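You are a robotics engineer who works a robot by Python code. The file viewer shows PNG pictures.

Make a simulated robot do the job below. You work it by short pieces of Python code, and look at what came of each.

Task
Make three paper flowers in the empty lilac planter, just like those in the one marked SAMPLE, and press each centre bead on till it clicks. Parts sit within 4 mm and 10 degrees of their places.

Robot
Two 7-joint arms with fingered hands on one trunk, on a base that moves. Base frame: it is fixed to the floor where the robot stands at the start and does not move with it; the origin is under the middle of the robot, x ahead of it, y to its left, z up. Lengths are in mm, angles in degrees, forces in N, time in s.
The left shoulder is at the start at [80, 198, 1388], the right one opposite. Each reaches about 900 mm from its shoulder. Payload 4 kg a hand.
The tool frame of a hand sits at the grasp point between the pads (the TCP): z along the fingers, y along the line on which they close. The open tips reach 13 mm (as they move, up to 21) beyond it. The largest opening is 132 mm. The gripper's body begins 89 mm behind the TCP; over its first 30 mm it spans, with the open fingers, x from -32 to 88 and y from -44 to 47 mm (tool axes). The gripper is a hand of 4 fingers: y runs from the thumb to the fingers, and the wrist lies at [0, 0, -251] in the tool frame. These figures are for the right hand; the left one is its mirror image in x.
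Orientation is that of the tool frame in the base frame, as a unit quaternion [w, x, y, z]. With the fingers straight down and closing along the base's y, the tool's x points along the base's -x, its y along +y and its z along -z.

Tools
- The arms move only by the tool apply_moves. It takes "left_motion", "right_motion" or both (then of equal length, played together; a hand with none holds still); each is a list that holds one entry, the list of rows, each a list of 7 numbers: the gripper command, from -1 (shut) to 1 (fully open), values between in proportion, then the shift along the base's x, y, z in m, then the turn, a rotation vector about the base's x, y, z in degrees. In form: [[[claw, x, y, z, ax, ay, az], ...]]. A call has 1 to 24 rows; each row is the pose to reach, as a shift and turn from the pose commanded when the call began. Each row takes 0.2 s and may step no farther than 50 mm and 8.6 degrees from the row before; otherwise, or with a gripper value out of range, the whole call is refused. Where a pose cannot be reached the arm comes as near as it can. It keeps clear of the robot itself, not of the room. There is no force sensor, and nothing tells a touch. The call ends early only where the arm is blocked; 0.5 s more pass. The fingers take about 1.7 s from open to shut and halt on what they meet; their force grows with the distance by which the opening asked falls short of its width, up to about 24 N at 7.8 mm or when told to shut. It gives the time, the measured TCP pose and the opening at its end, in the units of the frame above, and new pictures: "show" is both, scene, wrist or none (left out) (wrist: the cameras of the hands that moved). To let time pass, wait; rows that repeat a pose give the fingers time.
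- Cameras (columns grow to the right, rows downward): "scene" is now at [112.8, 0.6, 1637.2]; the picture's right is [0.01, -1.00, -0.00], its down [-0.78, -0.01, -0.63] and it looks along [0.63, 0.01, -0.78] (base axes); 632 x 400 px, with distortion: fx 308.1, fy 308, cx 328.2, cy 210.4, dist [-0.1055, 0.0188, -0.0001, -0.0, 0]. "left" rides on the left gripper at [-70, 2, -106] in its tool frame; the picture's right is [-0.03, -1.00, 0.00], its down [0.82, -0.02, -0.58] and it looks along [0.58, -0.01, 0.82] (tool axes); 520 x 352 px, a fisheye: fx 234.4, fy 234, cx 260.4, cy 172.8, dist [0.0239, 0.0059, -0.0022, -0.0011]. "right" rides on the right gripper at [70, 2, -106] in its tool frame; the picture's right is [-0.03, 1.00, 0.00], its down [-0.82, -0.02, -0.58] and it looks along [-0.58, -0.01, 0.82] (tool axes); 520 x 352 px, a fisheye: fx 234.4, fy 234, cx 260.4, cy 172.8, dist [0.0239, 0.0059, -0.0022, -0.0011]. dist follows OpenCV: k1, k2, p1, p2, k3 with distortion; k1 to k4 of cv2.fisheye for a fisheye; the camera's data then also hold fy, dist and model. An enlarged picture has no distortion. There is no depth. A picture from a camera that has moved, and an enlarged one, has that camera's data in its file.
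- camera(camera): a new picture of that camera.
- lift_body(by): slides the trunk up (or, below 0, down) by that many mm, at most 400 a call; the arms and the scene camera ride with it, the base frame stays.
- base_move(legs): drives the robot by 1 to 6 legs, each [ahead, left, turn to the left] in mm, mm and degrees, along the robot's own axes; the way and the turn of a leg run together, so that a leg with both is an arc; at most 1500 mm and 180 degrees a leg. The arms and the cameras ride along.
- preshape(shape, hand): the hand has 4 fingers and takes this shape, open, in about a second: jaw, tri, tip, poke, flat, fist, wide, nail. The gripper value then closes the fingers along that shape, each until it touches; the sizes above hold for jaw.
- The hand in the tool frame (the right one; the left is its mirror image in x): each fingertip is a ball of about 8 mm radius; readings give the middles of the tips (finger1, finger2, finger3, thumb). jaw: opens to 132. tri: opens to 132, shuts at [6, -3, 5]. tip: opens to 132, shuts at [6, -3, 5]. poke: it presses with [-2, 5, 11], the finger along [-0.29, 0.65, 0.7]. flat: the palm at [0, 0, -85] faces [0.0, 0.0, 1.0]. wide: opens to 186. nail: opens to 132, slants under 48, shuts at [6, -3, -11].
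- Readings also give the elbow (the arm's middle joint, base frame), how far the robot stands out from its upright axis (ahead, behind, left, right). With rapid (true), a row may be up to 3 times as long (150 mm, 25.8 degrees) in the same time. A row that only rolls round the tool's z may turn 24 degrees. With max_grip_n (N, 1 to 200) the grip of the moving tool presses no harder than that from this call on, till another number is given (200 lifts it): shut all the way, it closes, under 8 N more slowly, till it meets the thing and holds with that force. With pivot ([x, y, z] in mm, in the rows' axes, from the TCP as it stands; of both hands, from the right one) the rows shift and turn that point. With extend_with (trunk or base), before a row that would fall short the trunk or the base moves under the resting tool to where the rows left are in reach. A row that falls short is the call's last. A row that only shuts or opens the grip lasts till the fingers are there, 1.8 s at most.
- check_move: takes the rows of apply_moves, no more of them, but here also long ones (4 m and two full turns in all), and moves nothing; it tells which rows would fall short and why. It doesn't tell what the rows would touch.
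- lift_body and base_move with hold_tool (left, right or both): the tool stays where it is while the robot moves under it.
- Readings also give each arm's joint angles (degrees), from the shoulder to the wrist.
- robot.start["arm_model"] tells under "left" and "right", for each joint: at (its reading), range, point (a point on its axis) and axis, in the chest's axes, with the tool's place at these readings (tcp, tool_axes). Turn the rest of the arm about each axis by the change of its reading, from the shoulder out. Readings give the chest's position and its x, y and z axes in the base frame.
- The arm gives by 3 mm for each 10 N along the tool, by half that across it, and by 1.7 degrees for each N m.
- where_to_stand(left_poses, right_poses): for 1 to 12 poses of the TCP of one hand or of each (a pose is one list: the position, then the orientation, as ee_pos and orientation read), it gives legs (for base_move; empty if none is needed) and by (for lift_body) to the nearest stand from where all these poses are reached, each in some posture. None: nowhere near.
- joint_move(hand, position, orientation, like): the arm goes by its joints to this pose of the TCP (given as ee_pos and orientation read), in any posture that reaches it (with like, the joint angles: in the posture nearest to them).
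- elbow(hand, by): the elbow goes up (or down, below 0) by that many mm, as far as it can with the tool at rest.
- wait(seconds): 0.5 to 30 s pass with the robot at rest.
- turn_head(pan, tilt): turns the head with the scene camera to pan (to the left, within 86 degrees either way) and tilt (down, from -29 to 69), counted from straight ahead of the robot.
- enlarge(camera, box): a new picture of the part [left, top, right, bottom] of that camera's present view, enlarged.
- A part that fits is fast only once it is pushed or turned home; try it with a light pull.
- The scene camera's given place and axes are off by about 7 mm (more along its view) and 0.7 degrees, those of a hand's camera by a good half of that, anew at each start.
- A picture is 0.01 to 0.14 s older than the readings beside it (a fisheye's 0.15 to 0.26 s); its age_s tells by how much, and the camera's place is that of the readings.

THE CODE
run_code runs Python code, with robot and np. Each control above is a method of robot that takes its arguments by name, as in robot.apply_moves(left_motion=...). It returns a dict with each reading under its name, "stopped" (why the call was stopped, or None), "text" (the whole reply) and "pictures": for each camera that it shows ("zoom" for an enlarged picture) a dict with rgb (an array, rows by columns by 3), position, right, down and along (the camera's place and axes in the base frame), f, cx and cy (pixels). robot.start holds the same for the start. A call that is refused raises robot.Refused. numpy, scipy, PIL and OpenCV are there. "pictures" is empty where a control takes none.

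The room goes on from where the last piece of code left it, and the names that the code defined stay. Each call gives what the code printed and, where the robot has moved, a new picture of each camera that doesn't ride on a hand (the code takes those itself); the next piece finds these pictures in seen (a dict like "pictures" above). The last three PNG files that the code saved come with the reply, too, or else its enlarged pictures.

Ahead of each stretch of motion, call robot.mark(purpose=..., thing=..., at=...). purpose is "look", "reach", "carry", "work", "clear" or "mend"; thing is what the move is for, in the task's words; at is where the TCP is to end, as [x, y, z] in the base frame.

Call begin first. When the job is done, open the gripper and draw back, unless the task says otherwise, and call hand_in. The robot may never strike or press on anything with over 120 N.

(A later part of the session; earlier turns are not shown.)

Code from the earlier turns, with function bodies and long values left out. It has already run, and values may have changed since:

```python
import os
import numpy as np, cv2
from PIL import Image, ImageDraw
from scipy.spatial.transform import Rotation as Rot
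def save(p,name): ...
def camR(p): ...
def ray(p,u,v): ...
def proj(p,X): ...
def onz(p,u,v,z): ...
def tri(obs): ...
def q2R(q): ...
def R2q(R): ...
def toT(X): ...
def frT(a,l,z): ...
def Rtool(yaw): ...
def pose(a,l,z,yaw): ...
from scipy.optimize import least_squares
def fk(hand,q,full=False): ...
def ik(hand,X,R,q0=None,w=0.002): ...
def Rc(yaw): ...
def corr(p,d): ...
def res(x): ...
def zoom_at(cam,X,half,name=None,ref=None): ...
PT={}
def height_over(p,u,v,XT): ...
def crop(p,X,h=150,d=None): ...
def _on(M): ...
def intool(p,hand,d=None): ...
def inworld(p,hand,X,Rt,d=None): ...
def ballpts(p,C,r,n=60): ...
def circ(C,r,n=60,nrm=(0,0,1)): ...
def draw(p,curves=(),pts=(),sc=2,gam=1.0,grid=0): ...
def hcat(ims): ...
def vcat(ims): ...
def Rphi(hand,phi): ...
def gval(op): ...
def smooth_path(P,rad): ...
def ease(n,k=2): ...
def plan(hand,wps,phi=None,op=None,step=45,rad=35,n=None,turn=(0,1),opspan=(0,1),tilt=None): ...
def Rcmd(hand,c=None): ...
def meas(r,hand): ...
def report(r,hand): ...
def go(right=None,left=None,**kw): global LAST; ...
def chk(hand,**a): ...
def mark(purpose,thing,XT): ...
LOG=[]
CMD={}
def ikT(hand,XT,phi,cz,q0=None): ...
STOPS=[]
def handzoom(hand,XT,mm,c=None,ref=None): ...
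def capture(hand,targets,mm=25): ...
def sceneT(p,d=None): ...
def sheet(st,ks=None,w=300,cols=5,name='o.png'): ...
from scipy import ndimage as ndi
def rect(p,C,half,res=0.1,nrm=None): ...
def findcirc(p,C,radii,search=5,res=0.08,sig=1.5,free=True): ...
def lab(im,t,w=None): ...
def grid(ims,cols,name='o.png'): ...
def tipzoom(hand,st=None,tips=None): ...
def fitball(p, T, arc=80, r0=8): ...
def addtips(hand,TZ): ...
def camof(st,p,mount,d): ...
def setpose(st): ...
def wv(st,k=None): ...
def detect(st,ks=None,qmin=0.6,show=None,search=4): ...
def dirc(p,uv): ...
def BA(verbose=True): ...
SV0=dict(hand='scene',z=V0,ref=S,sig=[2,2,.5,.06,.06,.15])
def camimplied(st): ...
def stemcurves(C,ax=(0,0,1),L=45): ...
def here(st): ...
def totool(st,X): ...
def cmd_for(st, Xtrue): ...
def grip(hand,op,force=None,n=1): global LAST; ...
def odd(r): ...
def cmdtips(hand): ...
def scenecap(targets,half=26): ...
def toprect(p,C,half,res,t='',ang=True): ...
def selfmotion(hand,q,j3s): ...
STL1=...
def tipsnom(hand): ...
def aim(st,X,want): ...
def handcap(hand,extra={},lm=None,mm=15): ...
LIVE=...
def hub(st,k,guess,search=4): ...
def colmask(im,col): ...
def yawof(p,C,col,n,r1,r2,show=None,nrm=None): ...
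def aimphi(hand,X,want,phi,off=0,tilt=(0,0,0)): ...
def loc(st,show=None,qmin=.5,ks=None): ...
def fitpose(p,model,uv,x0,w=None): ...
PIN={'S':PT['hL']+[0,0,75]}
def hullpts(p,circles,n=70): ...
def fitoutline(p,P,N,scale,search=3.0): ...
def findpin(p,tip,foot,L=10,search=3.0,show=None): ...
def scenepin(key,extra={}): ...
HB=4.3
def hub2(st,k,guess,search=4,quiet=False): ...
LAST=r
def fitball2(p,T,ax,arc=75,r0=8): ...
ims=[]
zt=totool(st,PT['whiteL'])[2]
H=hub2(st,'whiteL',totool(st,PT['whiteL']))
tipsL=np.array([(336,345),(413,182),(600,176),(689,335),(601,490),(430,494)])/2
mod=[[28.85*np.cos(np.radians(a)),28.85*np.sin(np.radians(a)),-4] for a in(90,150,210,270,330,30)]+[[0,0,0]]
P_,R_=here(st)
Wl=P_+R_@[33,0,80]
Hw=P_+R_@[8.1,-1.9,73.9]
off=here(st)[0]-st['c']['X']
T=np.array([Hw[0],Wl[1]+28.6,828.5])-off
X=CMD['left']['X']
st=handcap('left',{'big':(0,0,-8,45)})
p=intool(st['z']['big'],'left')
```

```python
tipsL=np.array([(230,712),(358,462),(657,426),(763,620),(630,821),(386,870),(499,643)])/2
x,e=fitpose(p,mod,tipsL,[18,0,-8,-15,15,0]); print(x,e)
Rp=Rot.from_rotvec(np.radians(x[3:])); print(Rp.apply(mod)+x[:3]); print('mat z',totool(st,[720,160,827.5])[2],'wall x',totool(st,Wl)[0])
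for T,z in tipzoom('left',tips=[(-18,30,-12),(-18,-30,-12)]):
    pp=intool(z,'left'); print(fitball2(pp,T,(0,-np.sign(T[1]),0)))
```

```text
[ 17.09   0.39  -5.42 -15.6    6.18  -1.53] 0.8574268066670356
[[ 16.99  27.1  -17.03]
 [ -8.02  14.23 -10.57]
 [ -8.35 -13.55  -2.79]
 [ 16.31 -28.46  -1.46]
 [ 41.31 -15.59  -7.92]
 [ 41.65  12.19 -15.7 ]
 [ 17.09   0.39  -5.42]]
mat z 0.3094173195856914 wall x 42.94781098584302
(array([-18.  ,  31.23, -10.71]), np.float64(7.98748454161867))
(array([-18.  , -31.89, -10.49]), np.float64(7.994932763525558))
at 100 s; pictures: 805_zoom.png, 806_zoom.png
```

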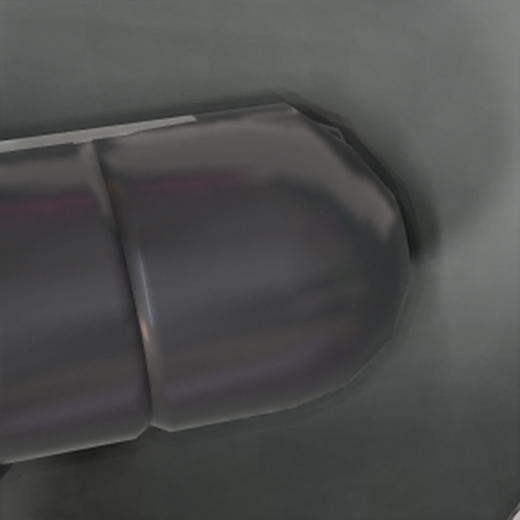

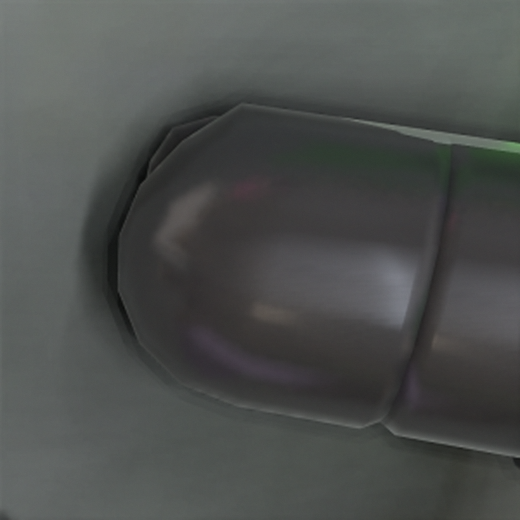

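```python
X=CMD['left']['X']
go(left=dict(wps=[X+[0,-14.5,-0.5]],step=5),settle=1)
grip('left',39,force=3,n=2)
st=handcap('left',{'big':(0,0,-8,45)})
p=intool(st['z']['big'],'left'); draw(p,sc=2,gam=.6).save('o.png')
```

```text
left t 101.2 cmd [726.61 147.46 825.59] phi 89.5 read-cmd [-1.14  1.44  3.71] fk-cmd [-1.33  2.46  2.7 ] rot [ 0.05  0.25 -0.19] gap 48.2 chest z 1347.3 stopped None
   q [-24.9, 1.5, 39.9, 55.9, 139.0, 120.2, -17.8] tips [[-17.4, 31.0, -10.7], [18.5, 31.0, -10.3], [17.6, -32.0, -11.6], [-17.7, -31.3, -11.9]]
left t 102.3 cmd [726.61 147.46 825.59] phi 89.5 read-cmd [-1.2   1.63  3.61] fk-cmd [-1.19  2.16  2.7 ] rot [ 0.05  0.25 -0.19] gap 38.2 chest z 1347.3 stopped None
   q [-24.9, 1.5, 39.9, 55.9, 139.1, 120.1, -17.8] tips [[-18.3, 27.6, -11.3], [17.4, 28.0, -10.8], [18.5, -26.9, -10.9], [-17.3, -27.1, -11.0]]
loc left ['purpM', 'pinkS'] dropped [] d [ 0.14 -0.78 -1.46 -0.02  0.03  0.02] maxres 0.02 true-cmd [-1.05  0.85  2.15]
at 103 s; pictures: scene, o.png
```

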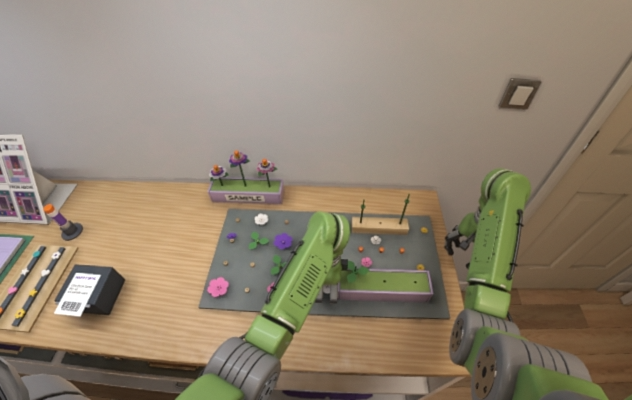

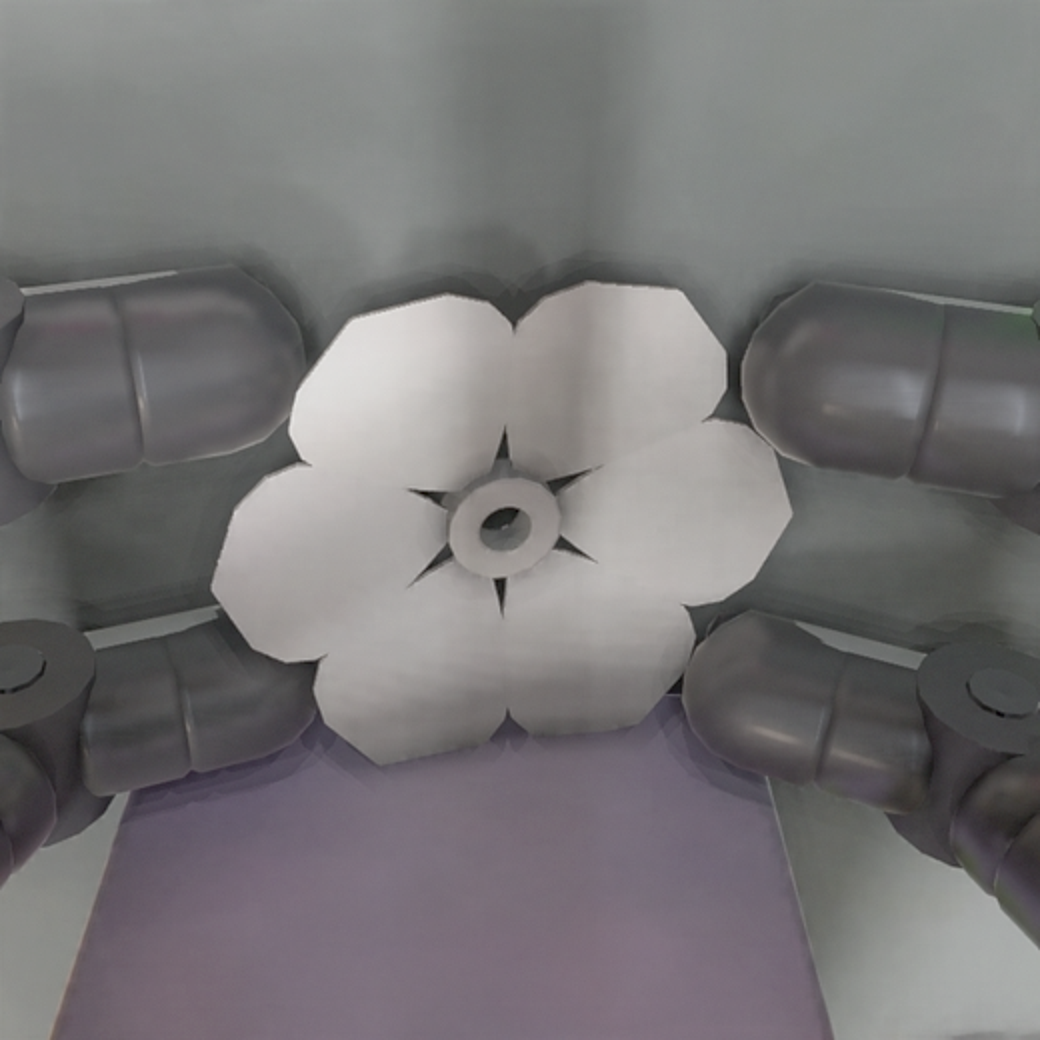

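```python
X=CMD['left']['X']
go(left=dict(wps=[X+[0,0,2],X+[0,0,15]],op=48,opspan=(0,.3),step=5,rad=1),settle=0,max_grip_n=20)
go(left=dict(wps=[X+[0,0,16]],op=37),settle=2)
go(left=dict(wps=[X+[0,0.5,-0.5]],step=3.5),settle=2)
st=handcap('left',{'big':(0,0,-8,45)})
p=intool(st['z']['big'],'left'); draw(p,sc=2,gam=.6).save('o.png')
```

```text
left t 103.7 cmd [726.61 147.46 840.59] phi 89.5 read-cmd [-1.57  1.1   2.21] fk-cmd [-2.48  1.73  1.77] rot [ 0.05  0.25 -0.19] gap 48.4 chest z 1347.3 stopped None
   q [-25.0, 0.6, 42.2, 56.5, 137.2, 123.4, -19.6] tips [[-18.1, 32.4, -11.6], [18.4, 32.5, -11.2], [18.1, -31.5, -11.1], [-18.1, -31.8, -9.9]]
left t 104.8 cmd [726.61 147.46 841.59] phi 89.5 read-cmd [-1.    0.96  0.71] fk-cmd [-1.59  1.52  2.34] rot [ 0.05  0.25 -0.19] gap 34.4 chest z 1347.3 stopped None
   q [-25.0, 0.6, 42.4, 56.5, 137.1, 123.5, -19.7] tips [[-17.4, 24.0, -11.8], [18.4, 23.7, -11.4], [18.3, -24.3, -11.8], [-18.1, -26.1, -10.4]]
left t 106.7 cmd [726.61 147.96 825.09] phi 89.5 read-cmd [-1.83  1.88  1.21] fk-cmd [-1.92  1.98  2.18] rot [ 0.05  0.25 -0.19] gap 35.2 chest z 1347.3 stopped None
   q [-24.9, 1.5, 39.7, 56.0, 139.1, 120.1, -17.8] tips [[-17.9, 25.7, -11.0], [17.9, 26.5, -10.7], [18.9, -26.0, -11.0], [-18.1, -26.1, -10.4]]
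loc left ['purpM', 'pinkS'] dropped [] d [ 0.74 -1.43  1.   -0.05 -0.01  0.02] maxres 0.02 true-cmd [-1.09  0.45  2.21]
at 107 s; pictures: scene, o.png
```

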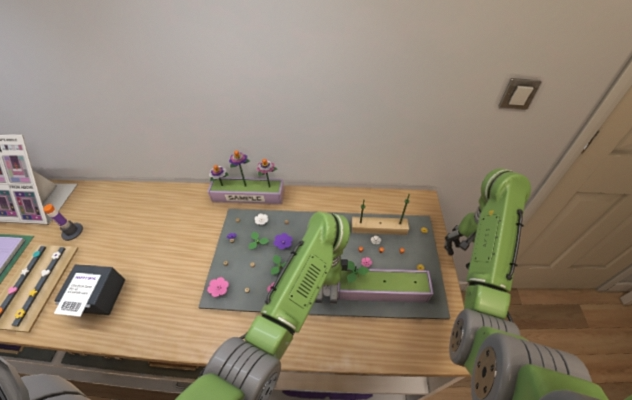

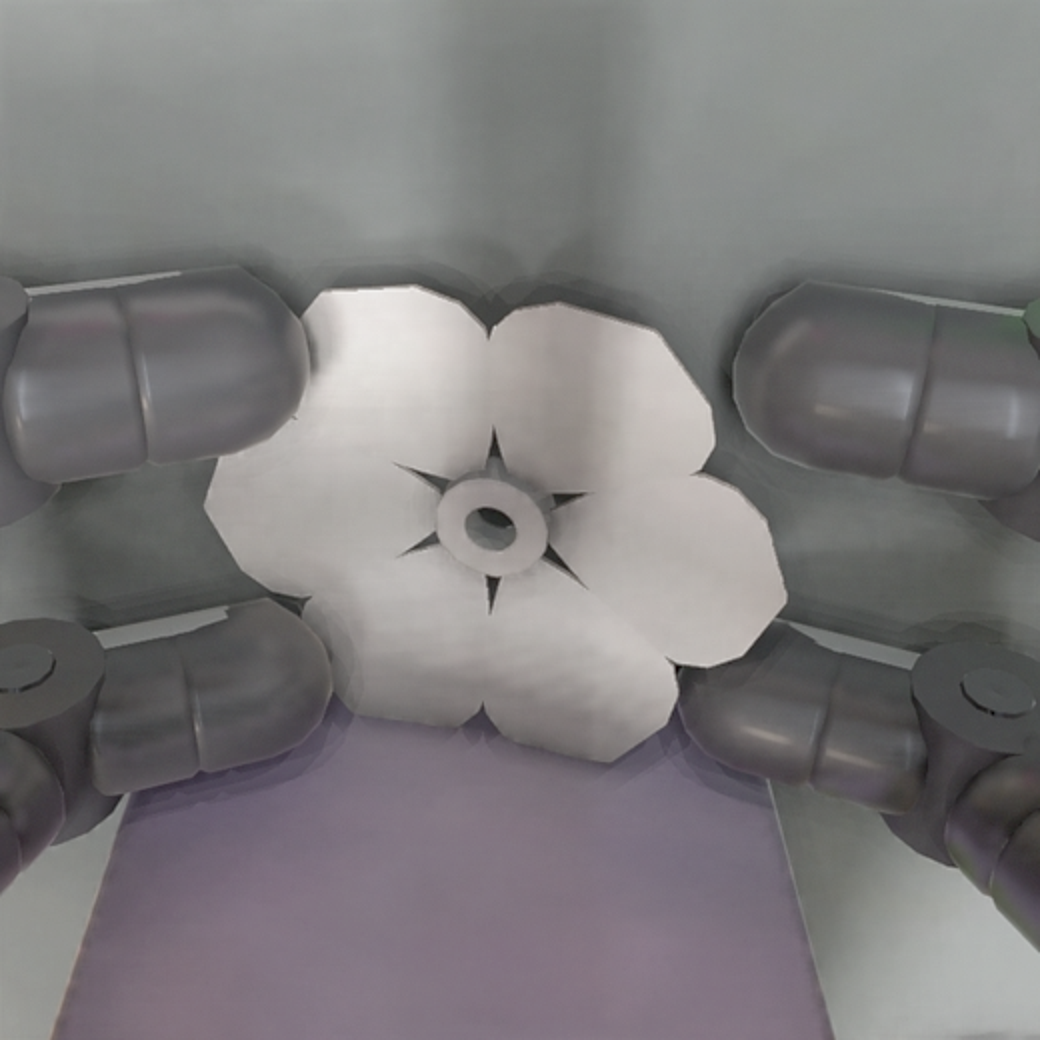

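```python
tipsL=np.array([(206,505),(322,291),(665,338),(787,597),(610,762),(360,712),(492,527)])/2
print(fitpose(p,mod,tipsL,[3,0,-8,15,5,0]))
X=CMD['left']['X']
go(left=dict(wps=[X+[-1,13,0]],step=3.5),settle=2)
st=handcap('left',{'big':(0,0,-8,45)})
p=intool(st['z']['big'],'left'); draw(p,sc=2,gam=.6).save('o.png')
```

```text
(array([ 1.92,  1.63, -5.88, 13.96, -1.81, -0.81]), np.float64(2.8949143981887175))
left t 108.4 cmd [725.61 160.96 825.09] phi 89.5 read-cmd [-1.18  0.76  2.41] fk-cmd [-2.1   1.49  2.6 ] rot [ 0.05  0.25 -0.19] gap 35.2 chest z 1347.3 stopped None
   q [-23.5, -0.2, 40.7, 57.1, 138.8, 120.6, -19.5] tips [[-17.9, 25.7, -11.0], [17.9, 26.5, -10.7], [18.9, -26.0, -11.0], [-18.1, -26.1, -10.4]]
loc left ['purpM', 'crownA', 'pinkS'] dropped [] d [-0.1  -0.45  0.05 -0.1   0.02 -0.01] maxres 0.03 true-cmd [-1.28  0.31  2.46]
at 108 s; pictures: scene, o.png
```

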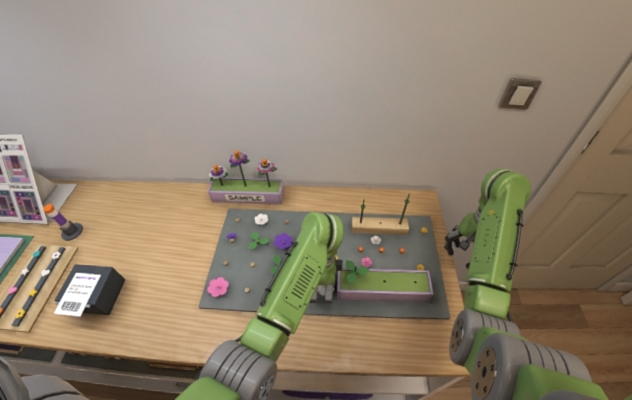

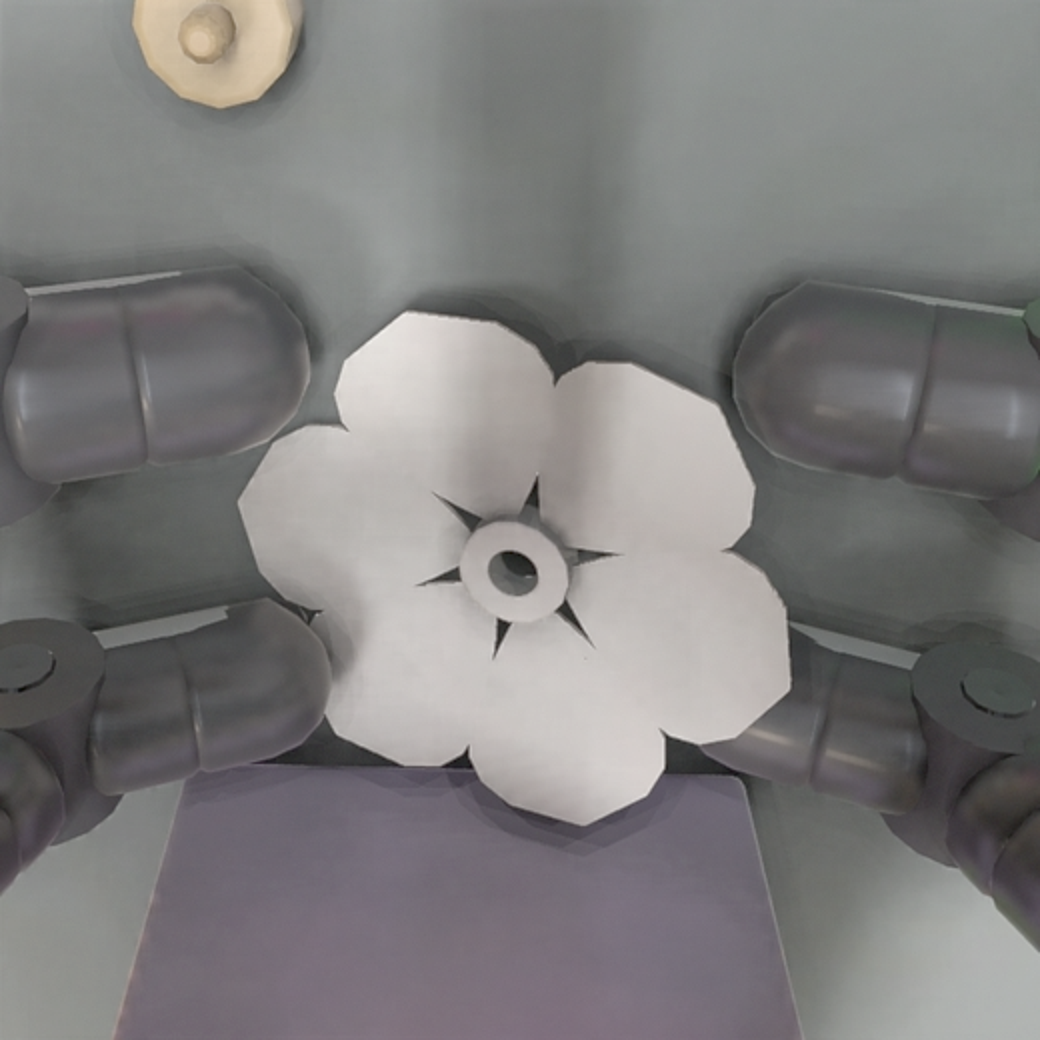

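```python
tipsL=np.array([(238,503),(407,312),(718,399),(791,676),(585,825),(333,731),(515,571)])/2
x,e=fitpose(p,mod,tipsL,[6,0,-8,15,5,10]); print(x,e); print(Rot.from_rotvec(np.radians(x[3:])).apply(mod)+x[:3])
X=CMD['left']['X']
go(left=dict(wps=[X+Rcmd('left')@[6.5,-2.5,0]],op=48,step=3),settle=3,max_grip_n=20)
st=handcap('left',{'big':(0,0,-8,45)})
p=intool(st['z']['big'],'left'); draw(p,sc=2,gam=.6).save('o.png')
```

```text
[ 7.47 -0.62 -5.21 16.49  6.26  8.4 ] 2.203145885663673
[[  3.26  27.84  -0.65]
 [-19.46  10.17  -2.69]
 [-15.76 -17.19 -11.05]
 [ 10.66 -26.88 -17.39]
 [ 33.38  -9.22 -15.36]
 [ 29.68  18.14  -6.99]
 [  7.47  -0.62  -5.21]]
left t 109.9 cmd [728.05 154.44 825.09] phi 89.5 read-cmd [-1.98  1.3   0.91] fk-cmd [-2.71  2.04  1.43] rot [ 0.05  0.25 -0.19] gap 48.4 chest z 1347.3 stopped None
   q [-24.1, 1.0, 39.9, 56.3, 139.1, 120.1, -18.6] tips [[-18.5, 31.3, -10.8], [17.7, 32.7, -11.1], [18.6, -31.8, -11.2], [-17.7, -31.8, -10.8]]
loc left ['purpM', 'crownA', 'pinkS'] dropped [] d [ 0.14 -0.45  0.23 -0.07  0.01 -0.03] maxres 0.03 true-cmd [-1.84  0.85  1.14]
at 110 s; pictures: scene, o.png
```

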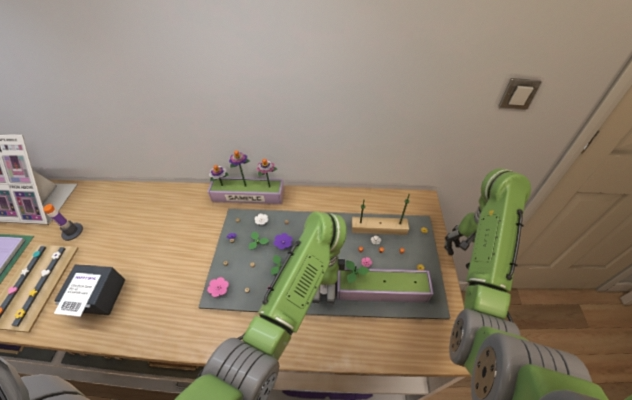

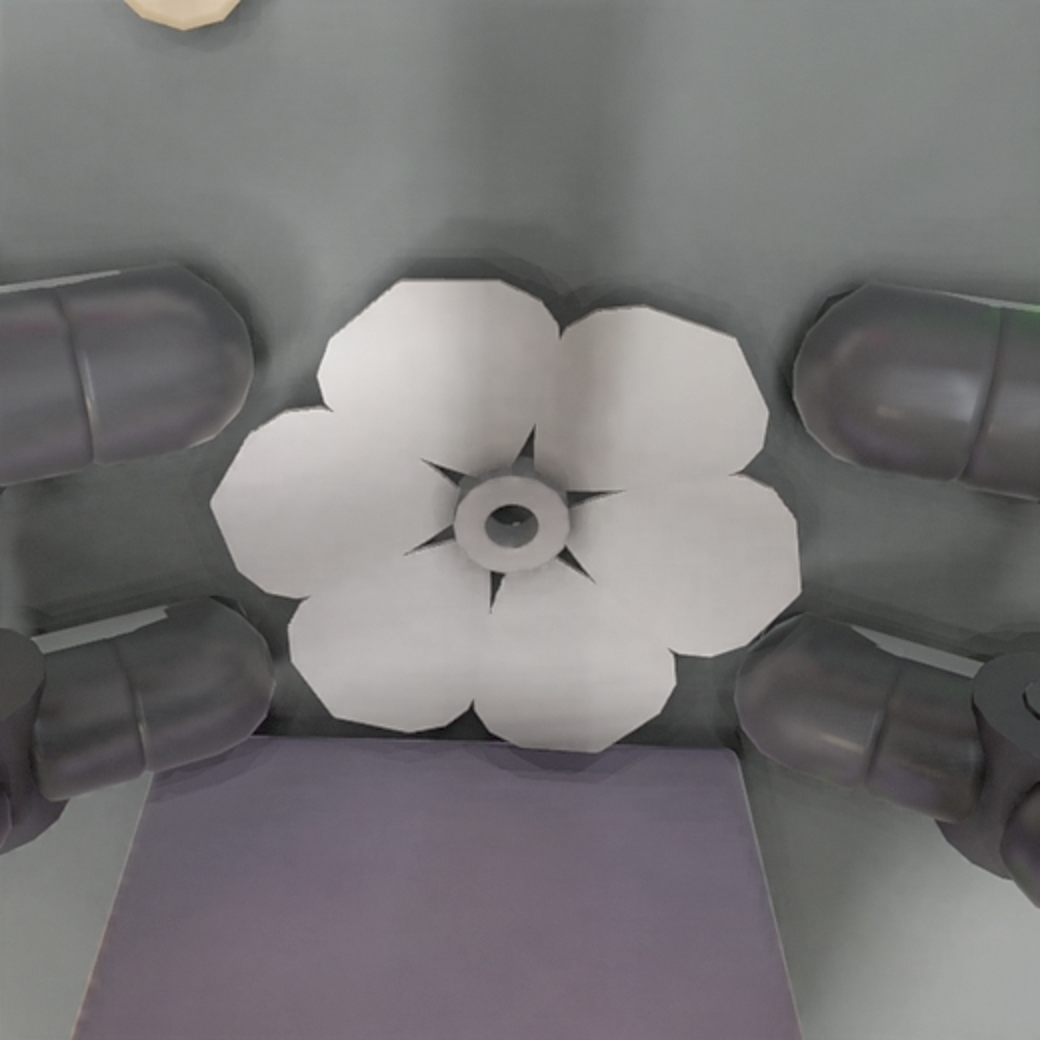

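```python
tipsL=np.array([(211,504),(401,280),(737,339),(801,594),(596,752),(336,716),(511,526)])/2
x,e=fitpose(p,mod,tipsL,[1,0,-6,0,0,10]); print(x,e); print(Rot.from_rotvec(np.radians(x[3:])).apply(mod)+x[:3]); print('mat',totool(st,[720,160,827.5]))
P_,R_=here(st); PT['whiteL']=P_+R_@x[:3]; print(PT['whiteL'],yawof(wv(st,'big'),PT['whiteL']+[0,0,3.5],'white',6,21,30))
X=CMD['left']['X']
go(left=dict(wps=[X+Rcmd('left')@[x[0],x[1],1.5]],phi=89.5-x[5],step=3),settle=2)
st=handcap('left',{'big':(0,0,-8,45)}); print(totool(st,PT['whiteL']),here(st)[0])
p=intool(st['z']['big'],'left'); draw(p,sc=2,gam=.6).save('o.png')
```

```text
[ 1.65 -0.19 -5.82  0.25  0.    8.65] 1.0142383477548833
[[ -2.69  28.35  -9.7 ]
 [-25.22  10.34  -9.77]
 [-20.89 -18.19  -9.89]
 [  5.98 -28.69  -9.95]
 [ 28.51 -10.67  -9.88]
 [ 24.18  17.85  -9.75]
 [  1.65  -0.19  -5.82]]
mat [-4.63  6.27 -1.26]
[726.4  153.65 832.05] (np.float64(-7.748996243561645), np.float64(0.2630231420102702))
left t 110.8 cmd [728.22 152.79 823.59] phi 80.9 read-cmd [-1.08  1.08  1.81] fk-cmd [-1.89  1.57  2.79] rot [ 0.07  0.25 -0.13] gap 48.4 chest z 1348.1 stopped None
   q [-24.3, 1.2, 40.4, 55.1, 139.4, 119.6, -26.7] tips [[-18.5, 31.3, -10.8], [17.7, 32.7, -11.1], [18.6, -31.8, -11.2], [-17.7, -31.8, -10.8]]
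loc left ['purpM', 'pinkS'] dropped [] d [ 0.23  0.29 -0.27 -0.22  0.05  0.16] maxres 0.04 true-cmd [-0.85  1.36  1.54]
[ 0.68  0.91 -6.91] [727.38 154.16 825.13]
at 111 s; pictures: scene, o.png
```

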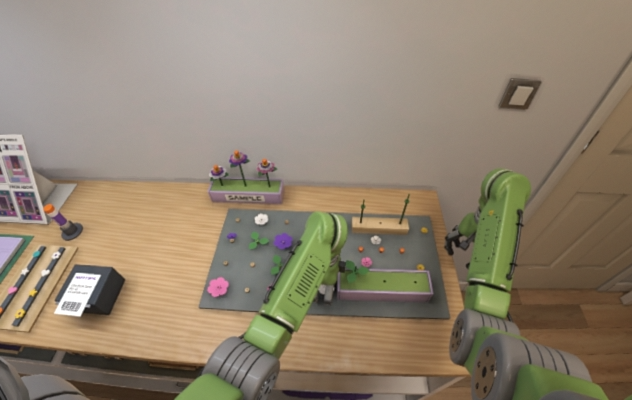

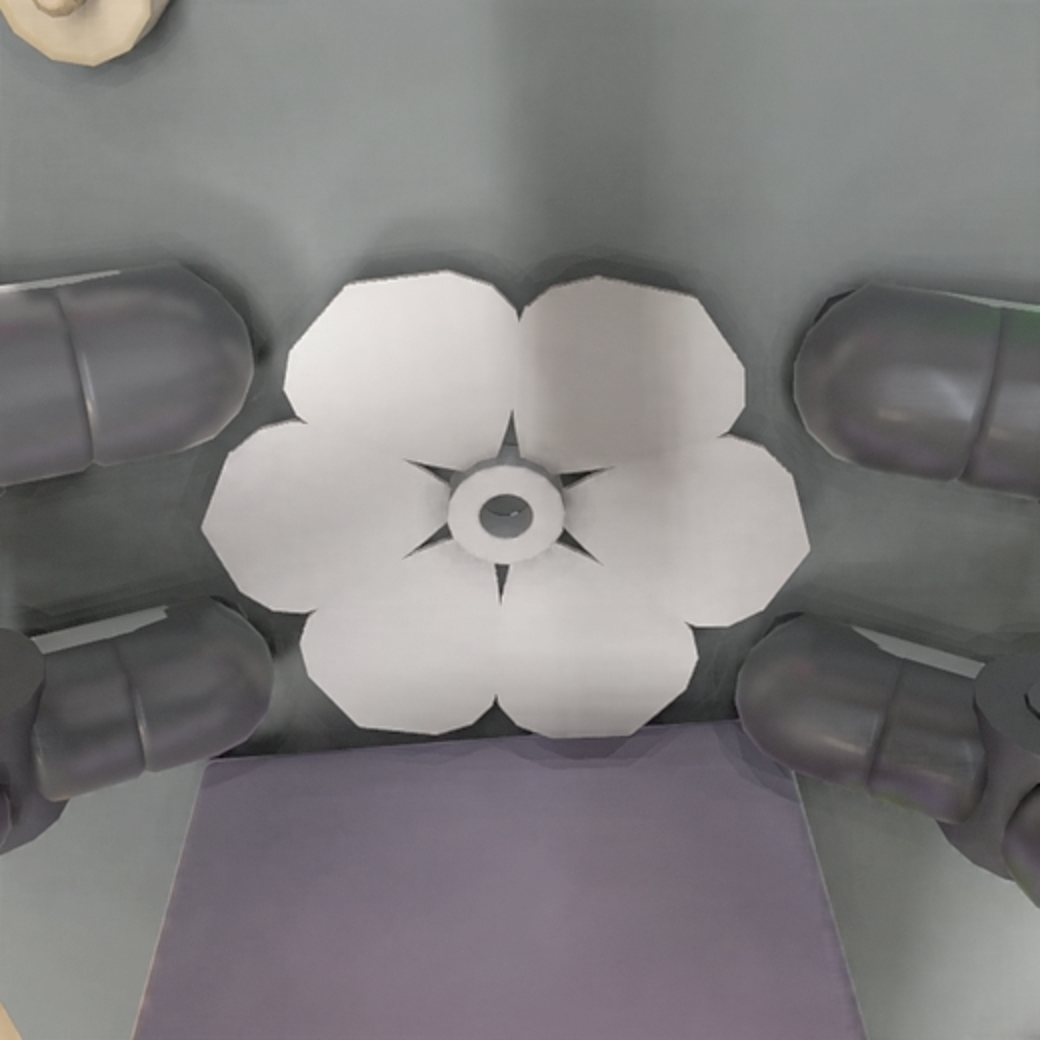

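```python
grip('left',0,force=2,n=2)
st=handcap('left',{'big':(0,0,-8,45)}); print(totool(st,PT['whiteL']),here(st)[0])
H=hub2(st,'big',(0.5,0.5,-6.7))
p=intool(st['z']['big'],'left'); draw(p,sc=2,gam=.6).save('o.png')
```

```text
left t 112.0 cmd [728.22 152.79 823.59] phi 80.9 read-cmd [-1.37  0.99  1.41] fk-cmd [-1.67  1.83  2.65] rot [ 0.23  0.26 -0.13] gap 36.5 chest z 1348.0 stopped None
   q [-24.3, 1.2, 40.4, 55.1, 139.3, 119.6, -26.7] tips [[-17.6, 24.6, -10.6], [17.7, 25.0, -10.4], [17.2, -26.6, -10.3], [-18.1, -27.0, -11.3]]
loc left ['purpM', 'pinkS'] dropped [] d [-0.13 -0.43  0.23 -0.1   0.02  0.06] maxres 0.02 true-cmd [-1.5   0.56  1.64]
[-0.25  0.39 -6.82] [726.72 153.35 825.23]
hub [ 0.95 -1.02 -6.51] r [2.61 5.73] q 0.77
at 112 s; pictures: scene, o.png
```

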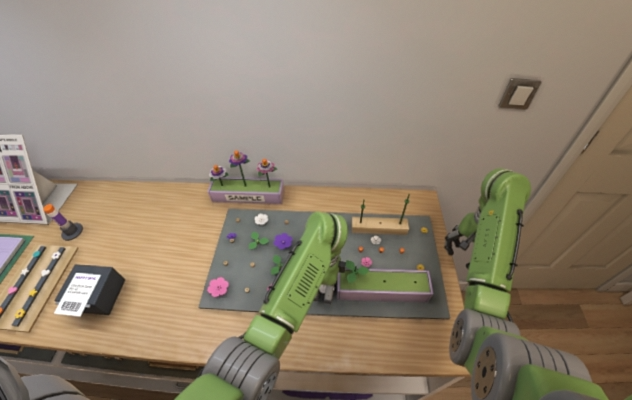

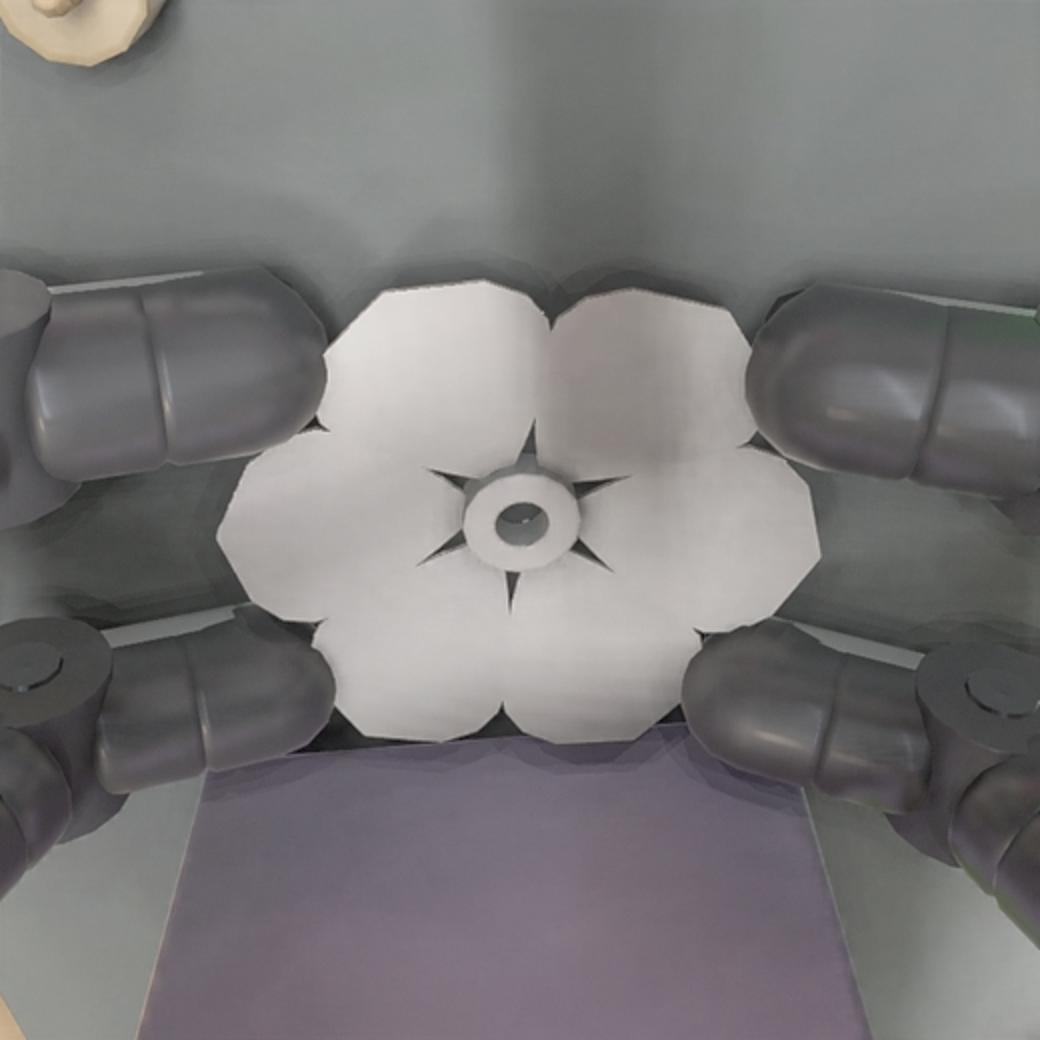

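```python
def hubimg(hand,guess):
    z=handzoom(hand,CMD[hand]['X']+Rcmd(hand)@np.array(guess,float),14); p=intool(z,hand); f=findcirc(p,guess,[2.6,5.72]); print('t',LAST['time_s'],'hub at fixed z',f['X'],'r',f['r'],round(f['q'],2)); return f
G=(0.95,-1,-6.5); hubimg('left',G)
mark('carry','large white petal',(720,80,935))
X=CMD['left']['X']
go(left=dict(wps=[X+[0,0,7]],step=2.5),settle=2); hubimg('left',G)
r=robot.wait(seconds=1.5); LAST=r; hubimg('left',G); print(r['left_fingertips'],r['left_finger_gap'])
z=handzoom('left',CMD['left']['X']+[0,0,8],45); draw(intool(z,'left'),sc=2,gam=.6).save('o.png')
```

```text
t 112.0 hub at fixed z [ 1.01 -1.05 -6.5 ] r [2.64 5.74] 0.82
left t 113.3 cmd [728.22 152.79 830.59] phi 80.9 read-cmd [-1.66  1.63  1.51] fk-cmd [-1.93  0.83  2.69] rot [ 0.23  0.26 -0.13] gap 36.5 chest z 1348.0 stopped None
   q [-24.4, 0.8, 41.5, 55.4, 138.5, 121.1, -27.5] tips [[-17.6, 24.6, -10.6], [17.7, 25.0, -10.4], [17.2, -26.6, -10.3], [-18.1, -27.0, -11.3]]
t 113.3 hub at fixed z [ 0.74 -1.1  -6.5 ] r [2.64 5.72] 0.79
t 114.8 hub at fixed z [ 0.74 -1.1  -6.5 ] r [2.64 5.73] 0.81
[[-17.6, 24.6, -10.6], [17.7, 25.0, -10.4], [17.2, -26.6, -10.3], [-18.1, -27.0, -11.3]] 36.5
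at 115 s; pictures: scene, o.png
```

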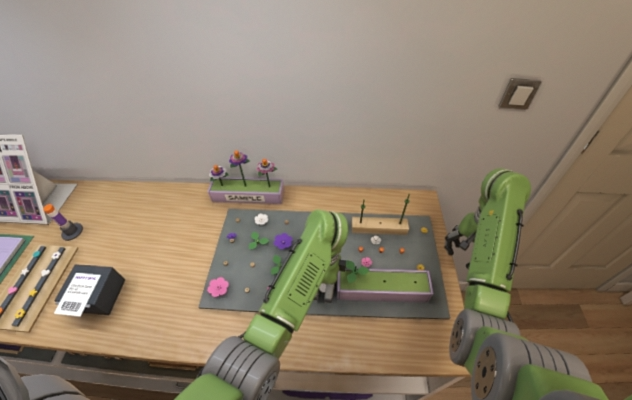

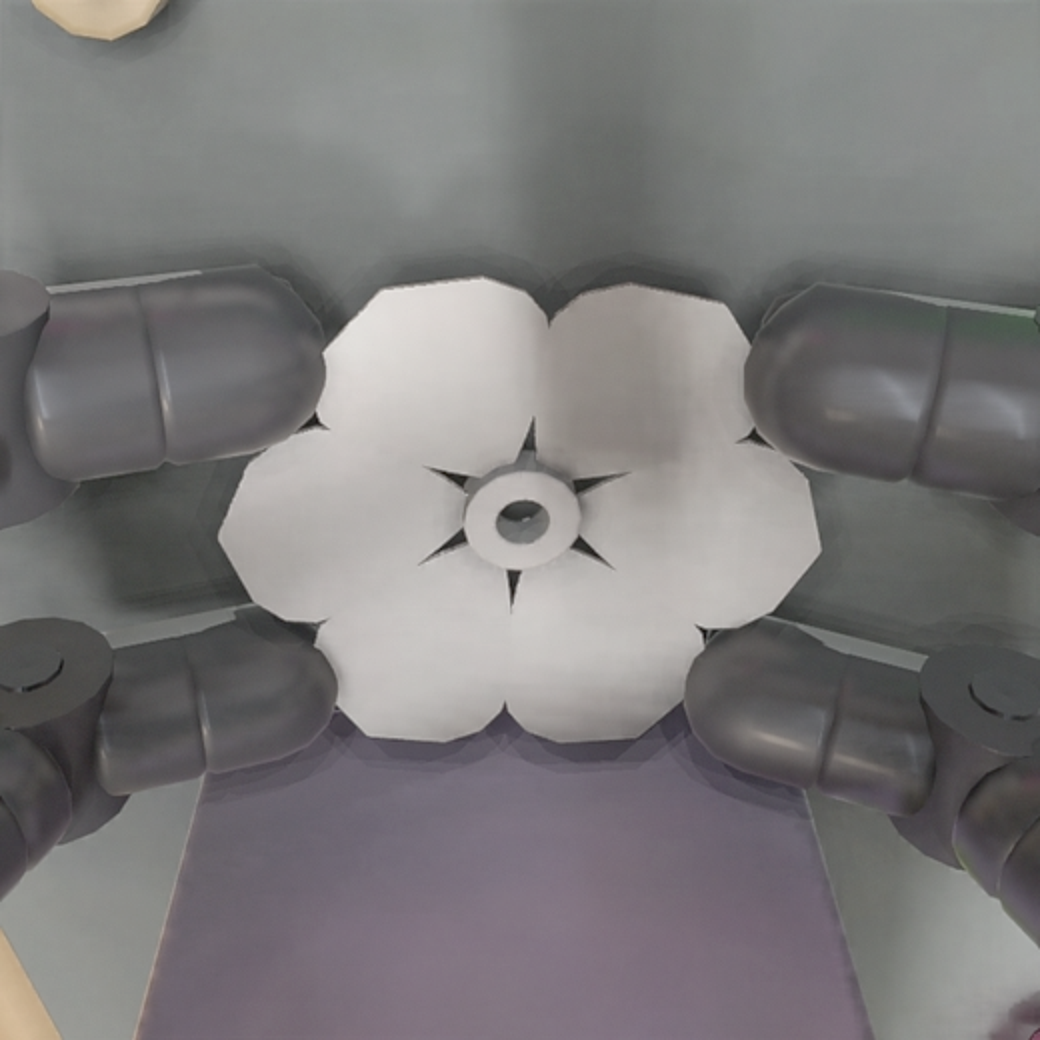

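```python
H=np.array([0.8,-1.1,-6.4])
T=aimphi('left',PIN['S']+[0,0,5],H+[0,0,HB],83.5,np.array([-1.0,-0.5,1.2])); print(T)
X=CMD['left']['X']
go(left=dict(wps=[[X[0]-2,X[1]+2,T[2]+6],T+[0,0,7]],phi=83.5,step=10.5,rad=14),settle=1)
st=handcap('left',{'big':(0,0,-6,45),'hub':(0,0,-5,14)}); print(totool(st,PIN['S']))
H=hub2(st,'hub',H); hubimg('left',G)
hcat([draw(wv(st,'big'),stemcurves(PIN['S']-[0,0,30]),sc=1,gam=.7),draw(wv(st,'hub'),stemcurves(PIN['S']-[0,0,30]),sc=1,gam=.7)]).save('o.png')
```

```text
[720.1   80.92 953.4 ]
left t 119.3 cmd [720.1   80.92 960.4 ] phi 83.5 read-cmd [-1.35  0.48  1.1 ] fk-cmd [-2.63 -0.18  2.37] rot [ 0.4   0.12 -0.2 ] gap 0.2 chest z 1347.6 stopped None
   q [-32.9, 4.5, 57.8, 49.7, 120.7, 146.6, -34.1] tips [[-17.3, 4.9, -10.9], [18.5, 5.8, -9.0], [17.8, -7.5, -9.6], [-17.5, -7.6, -10.0]]
loc left ['hR', 'crownA', 'whiteS'] dropped [] d [ 0.75  3.45  0.66  0.03  0.07 -0.03] maxres 0.04 true-cmd [-0.6   3.93  1.76]
[ 5.3  -1.26 10.43]
hub [ -6.08  -0.47 -12.91] r [2.79 5.69] q 0.15
t 119.3 hub at fixed z [-4.13  2.7  -6.5 ] r [2.63 5.57] 0.12
at 119 s; pictures: scene, o.png
```

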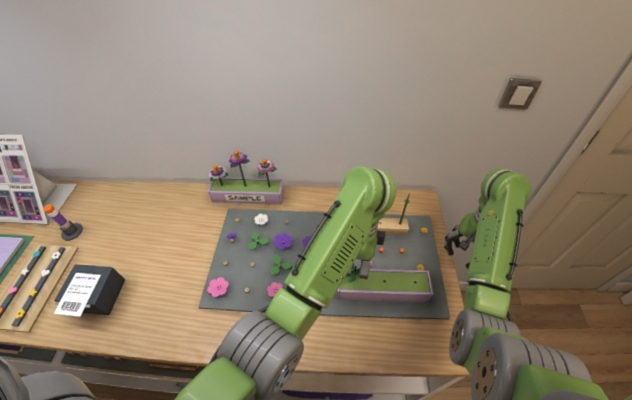

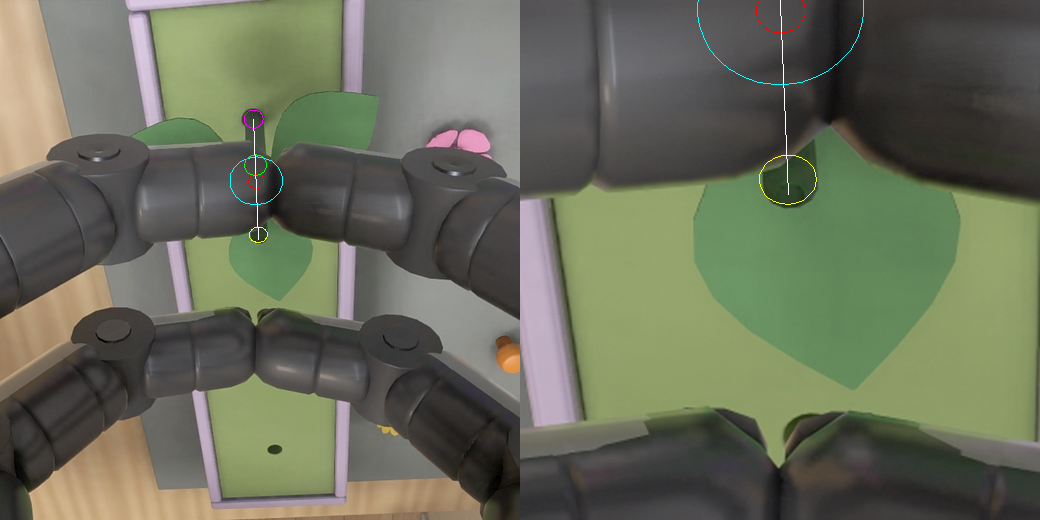

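```python
a=robot.camera(camera='left')['pictures']['left']
z2=robot.enlarge(camera='left',box=[170,0,350,90])['pictures']['zoom']
hcat([Image.fromarray(a['rgb']).resize((1040,704)),Image.fromarray(z2['rgb'])]).save('o.png')
print(plan.__defaults__); print(LOG[-1][2]['text'][:900])
```

```text
(None, None, 45, 35, None, (0, 1), (0, 1), None)
time_s: 119.3
left_ee_pos: [712.7, -123.6, 961.5]
left_orientation: [0.002, -0.552, 0.834, 0.003]
left_finger_gap: 0.2
left_shape: nail
left_fingertips: [[-17.3, 4.9, -10.9], [18.5, 5.8, -9.0], [17.8, -7.5, -9.6], [-17.5, -7.6, -10.0]]
left_joint angles: [-32.9, 4.5, 57.8, 49.7, 120.7, 146.6, -34.1]
left_elbow: [513.2, 101.3, 1134.1]
right_ee_pos: [696.5, -428.3, 904.5]
right_orientation: [-0.001, 0.509, 0.861, -0.002]
right_finger_gap: 40.1
right_shape: tri
right_fingertips: [[18.4, 27.8, 4.7], [-17.6, 28.2, 5.5], [-17.9, -28.0, 5.3], [18.4, -28.3, 4.9]]
right_joint angles: [18.9, 36.3, -14.2, 91.3, 118.6, 149.3, 55.8]
right_elbow: [452.2, -262.5, 1072.4]
left joints allow a turn about the tool's z of: [150.0, -220.0]
trunk travel left (down, up): [-756.0, 84.0]
robot x, y, heading: [262.8, 64.7, -15.1]
stands out: [613.0, 275.0, 290.0, 423.0]
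chest position: [266.2, 58.0, 1347.6]
chest
at 119 s; pictures: o.png
```

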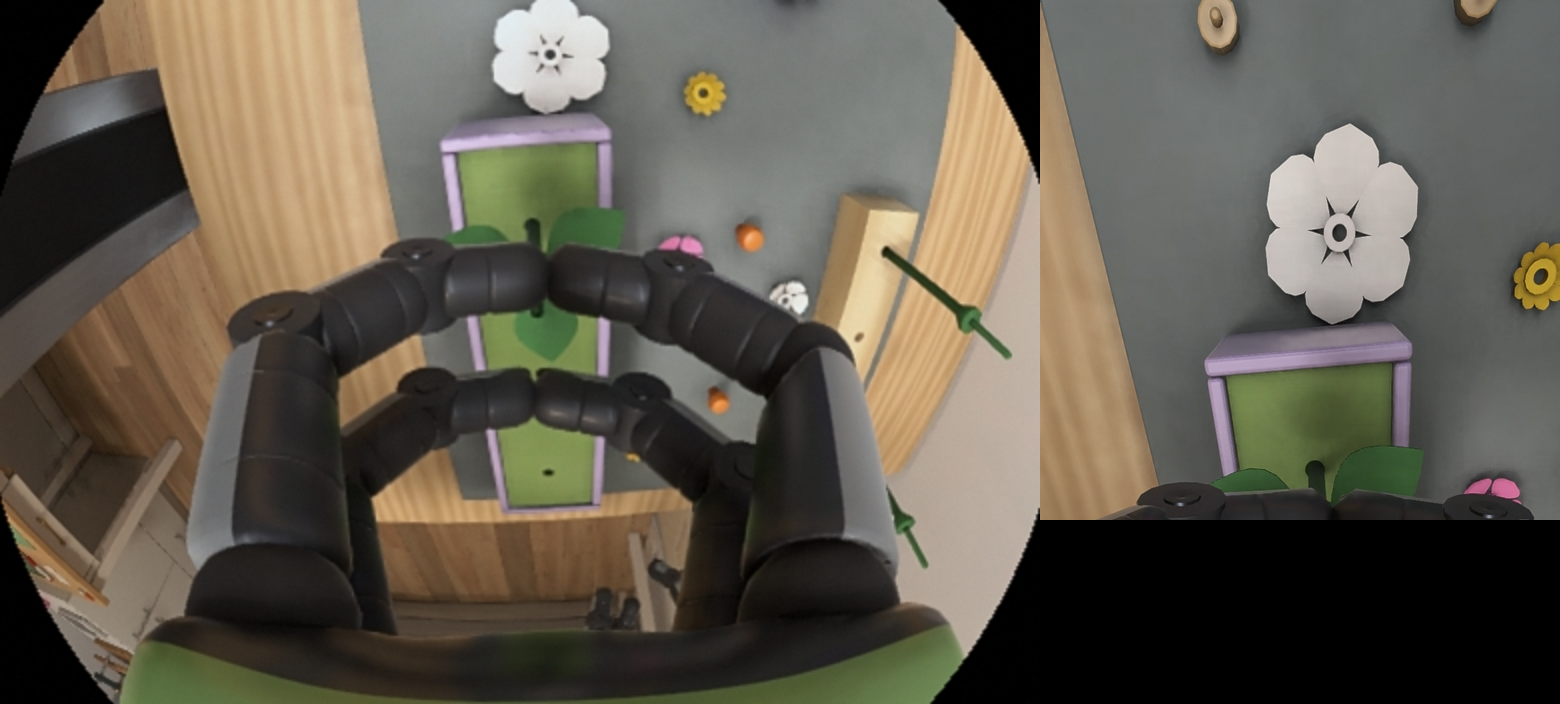

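```python
st['z']['wl']=z2
st['d']=np.array([0,0,0.5,0,0,0.]); loc(st,ks=LIVE)
f=findcirc(wv(st,'wl'),onz(wv(st,'wl'),299,233,831.8),[2.6,5.72]); print(f['X'],f['r'],f['q']); PT['whiteL']=f['X']
print(yawof(wv(st,'wl'),PT['whiteL']+[0,0,3.5],'white',6,21,30))
# small parts' rim heights from two views
for k,col,n in(('pinkS','pink',5),('whiteS','white',5),('crownA','crown',10)):
    ims=[toprect(wv(SV0,k),PT[k]+[0,0,5],21,.08,k+' V0'),toprect(wv(STOPS[1],k) if k!='crownA' else wv(STL1,k),PT[k]+[0,0,5],21,.08,k+' top')]
    hcat(ims).save(k+'.png')
vcat([Image.open(k+'.png') for k in('pinkS','whiteS','crownA')]).save('o.png')
for k in('pinkS','whiteS','crownA'): os.remove(k+'.png')
```

```text
loc left ['hR', 'crownA', 'whiteS'] dropped [] d [ 0.76  3.46  0.66  0.03  0.07 -0.03] maxres 0.04 true-cmd [-0.6   3.93  1.76]
[734.44 150.49 831.8 ] [2.58 5.69] 0.9513888888888888
(np.float64(20.62024008409095), np.float64(0.17455458646430258))
at 119 s; pictures: o.png
```

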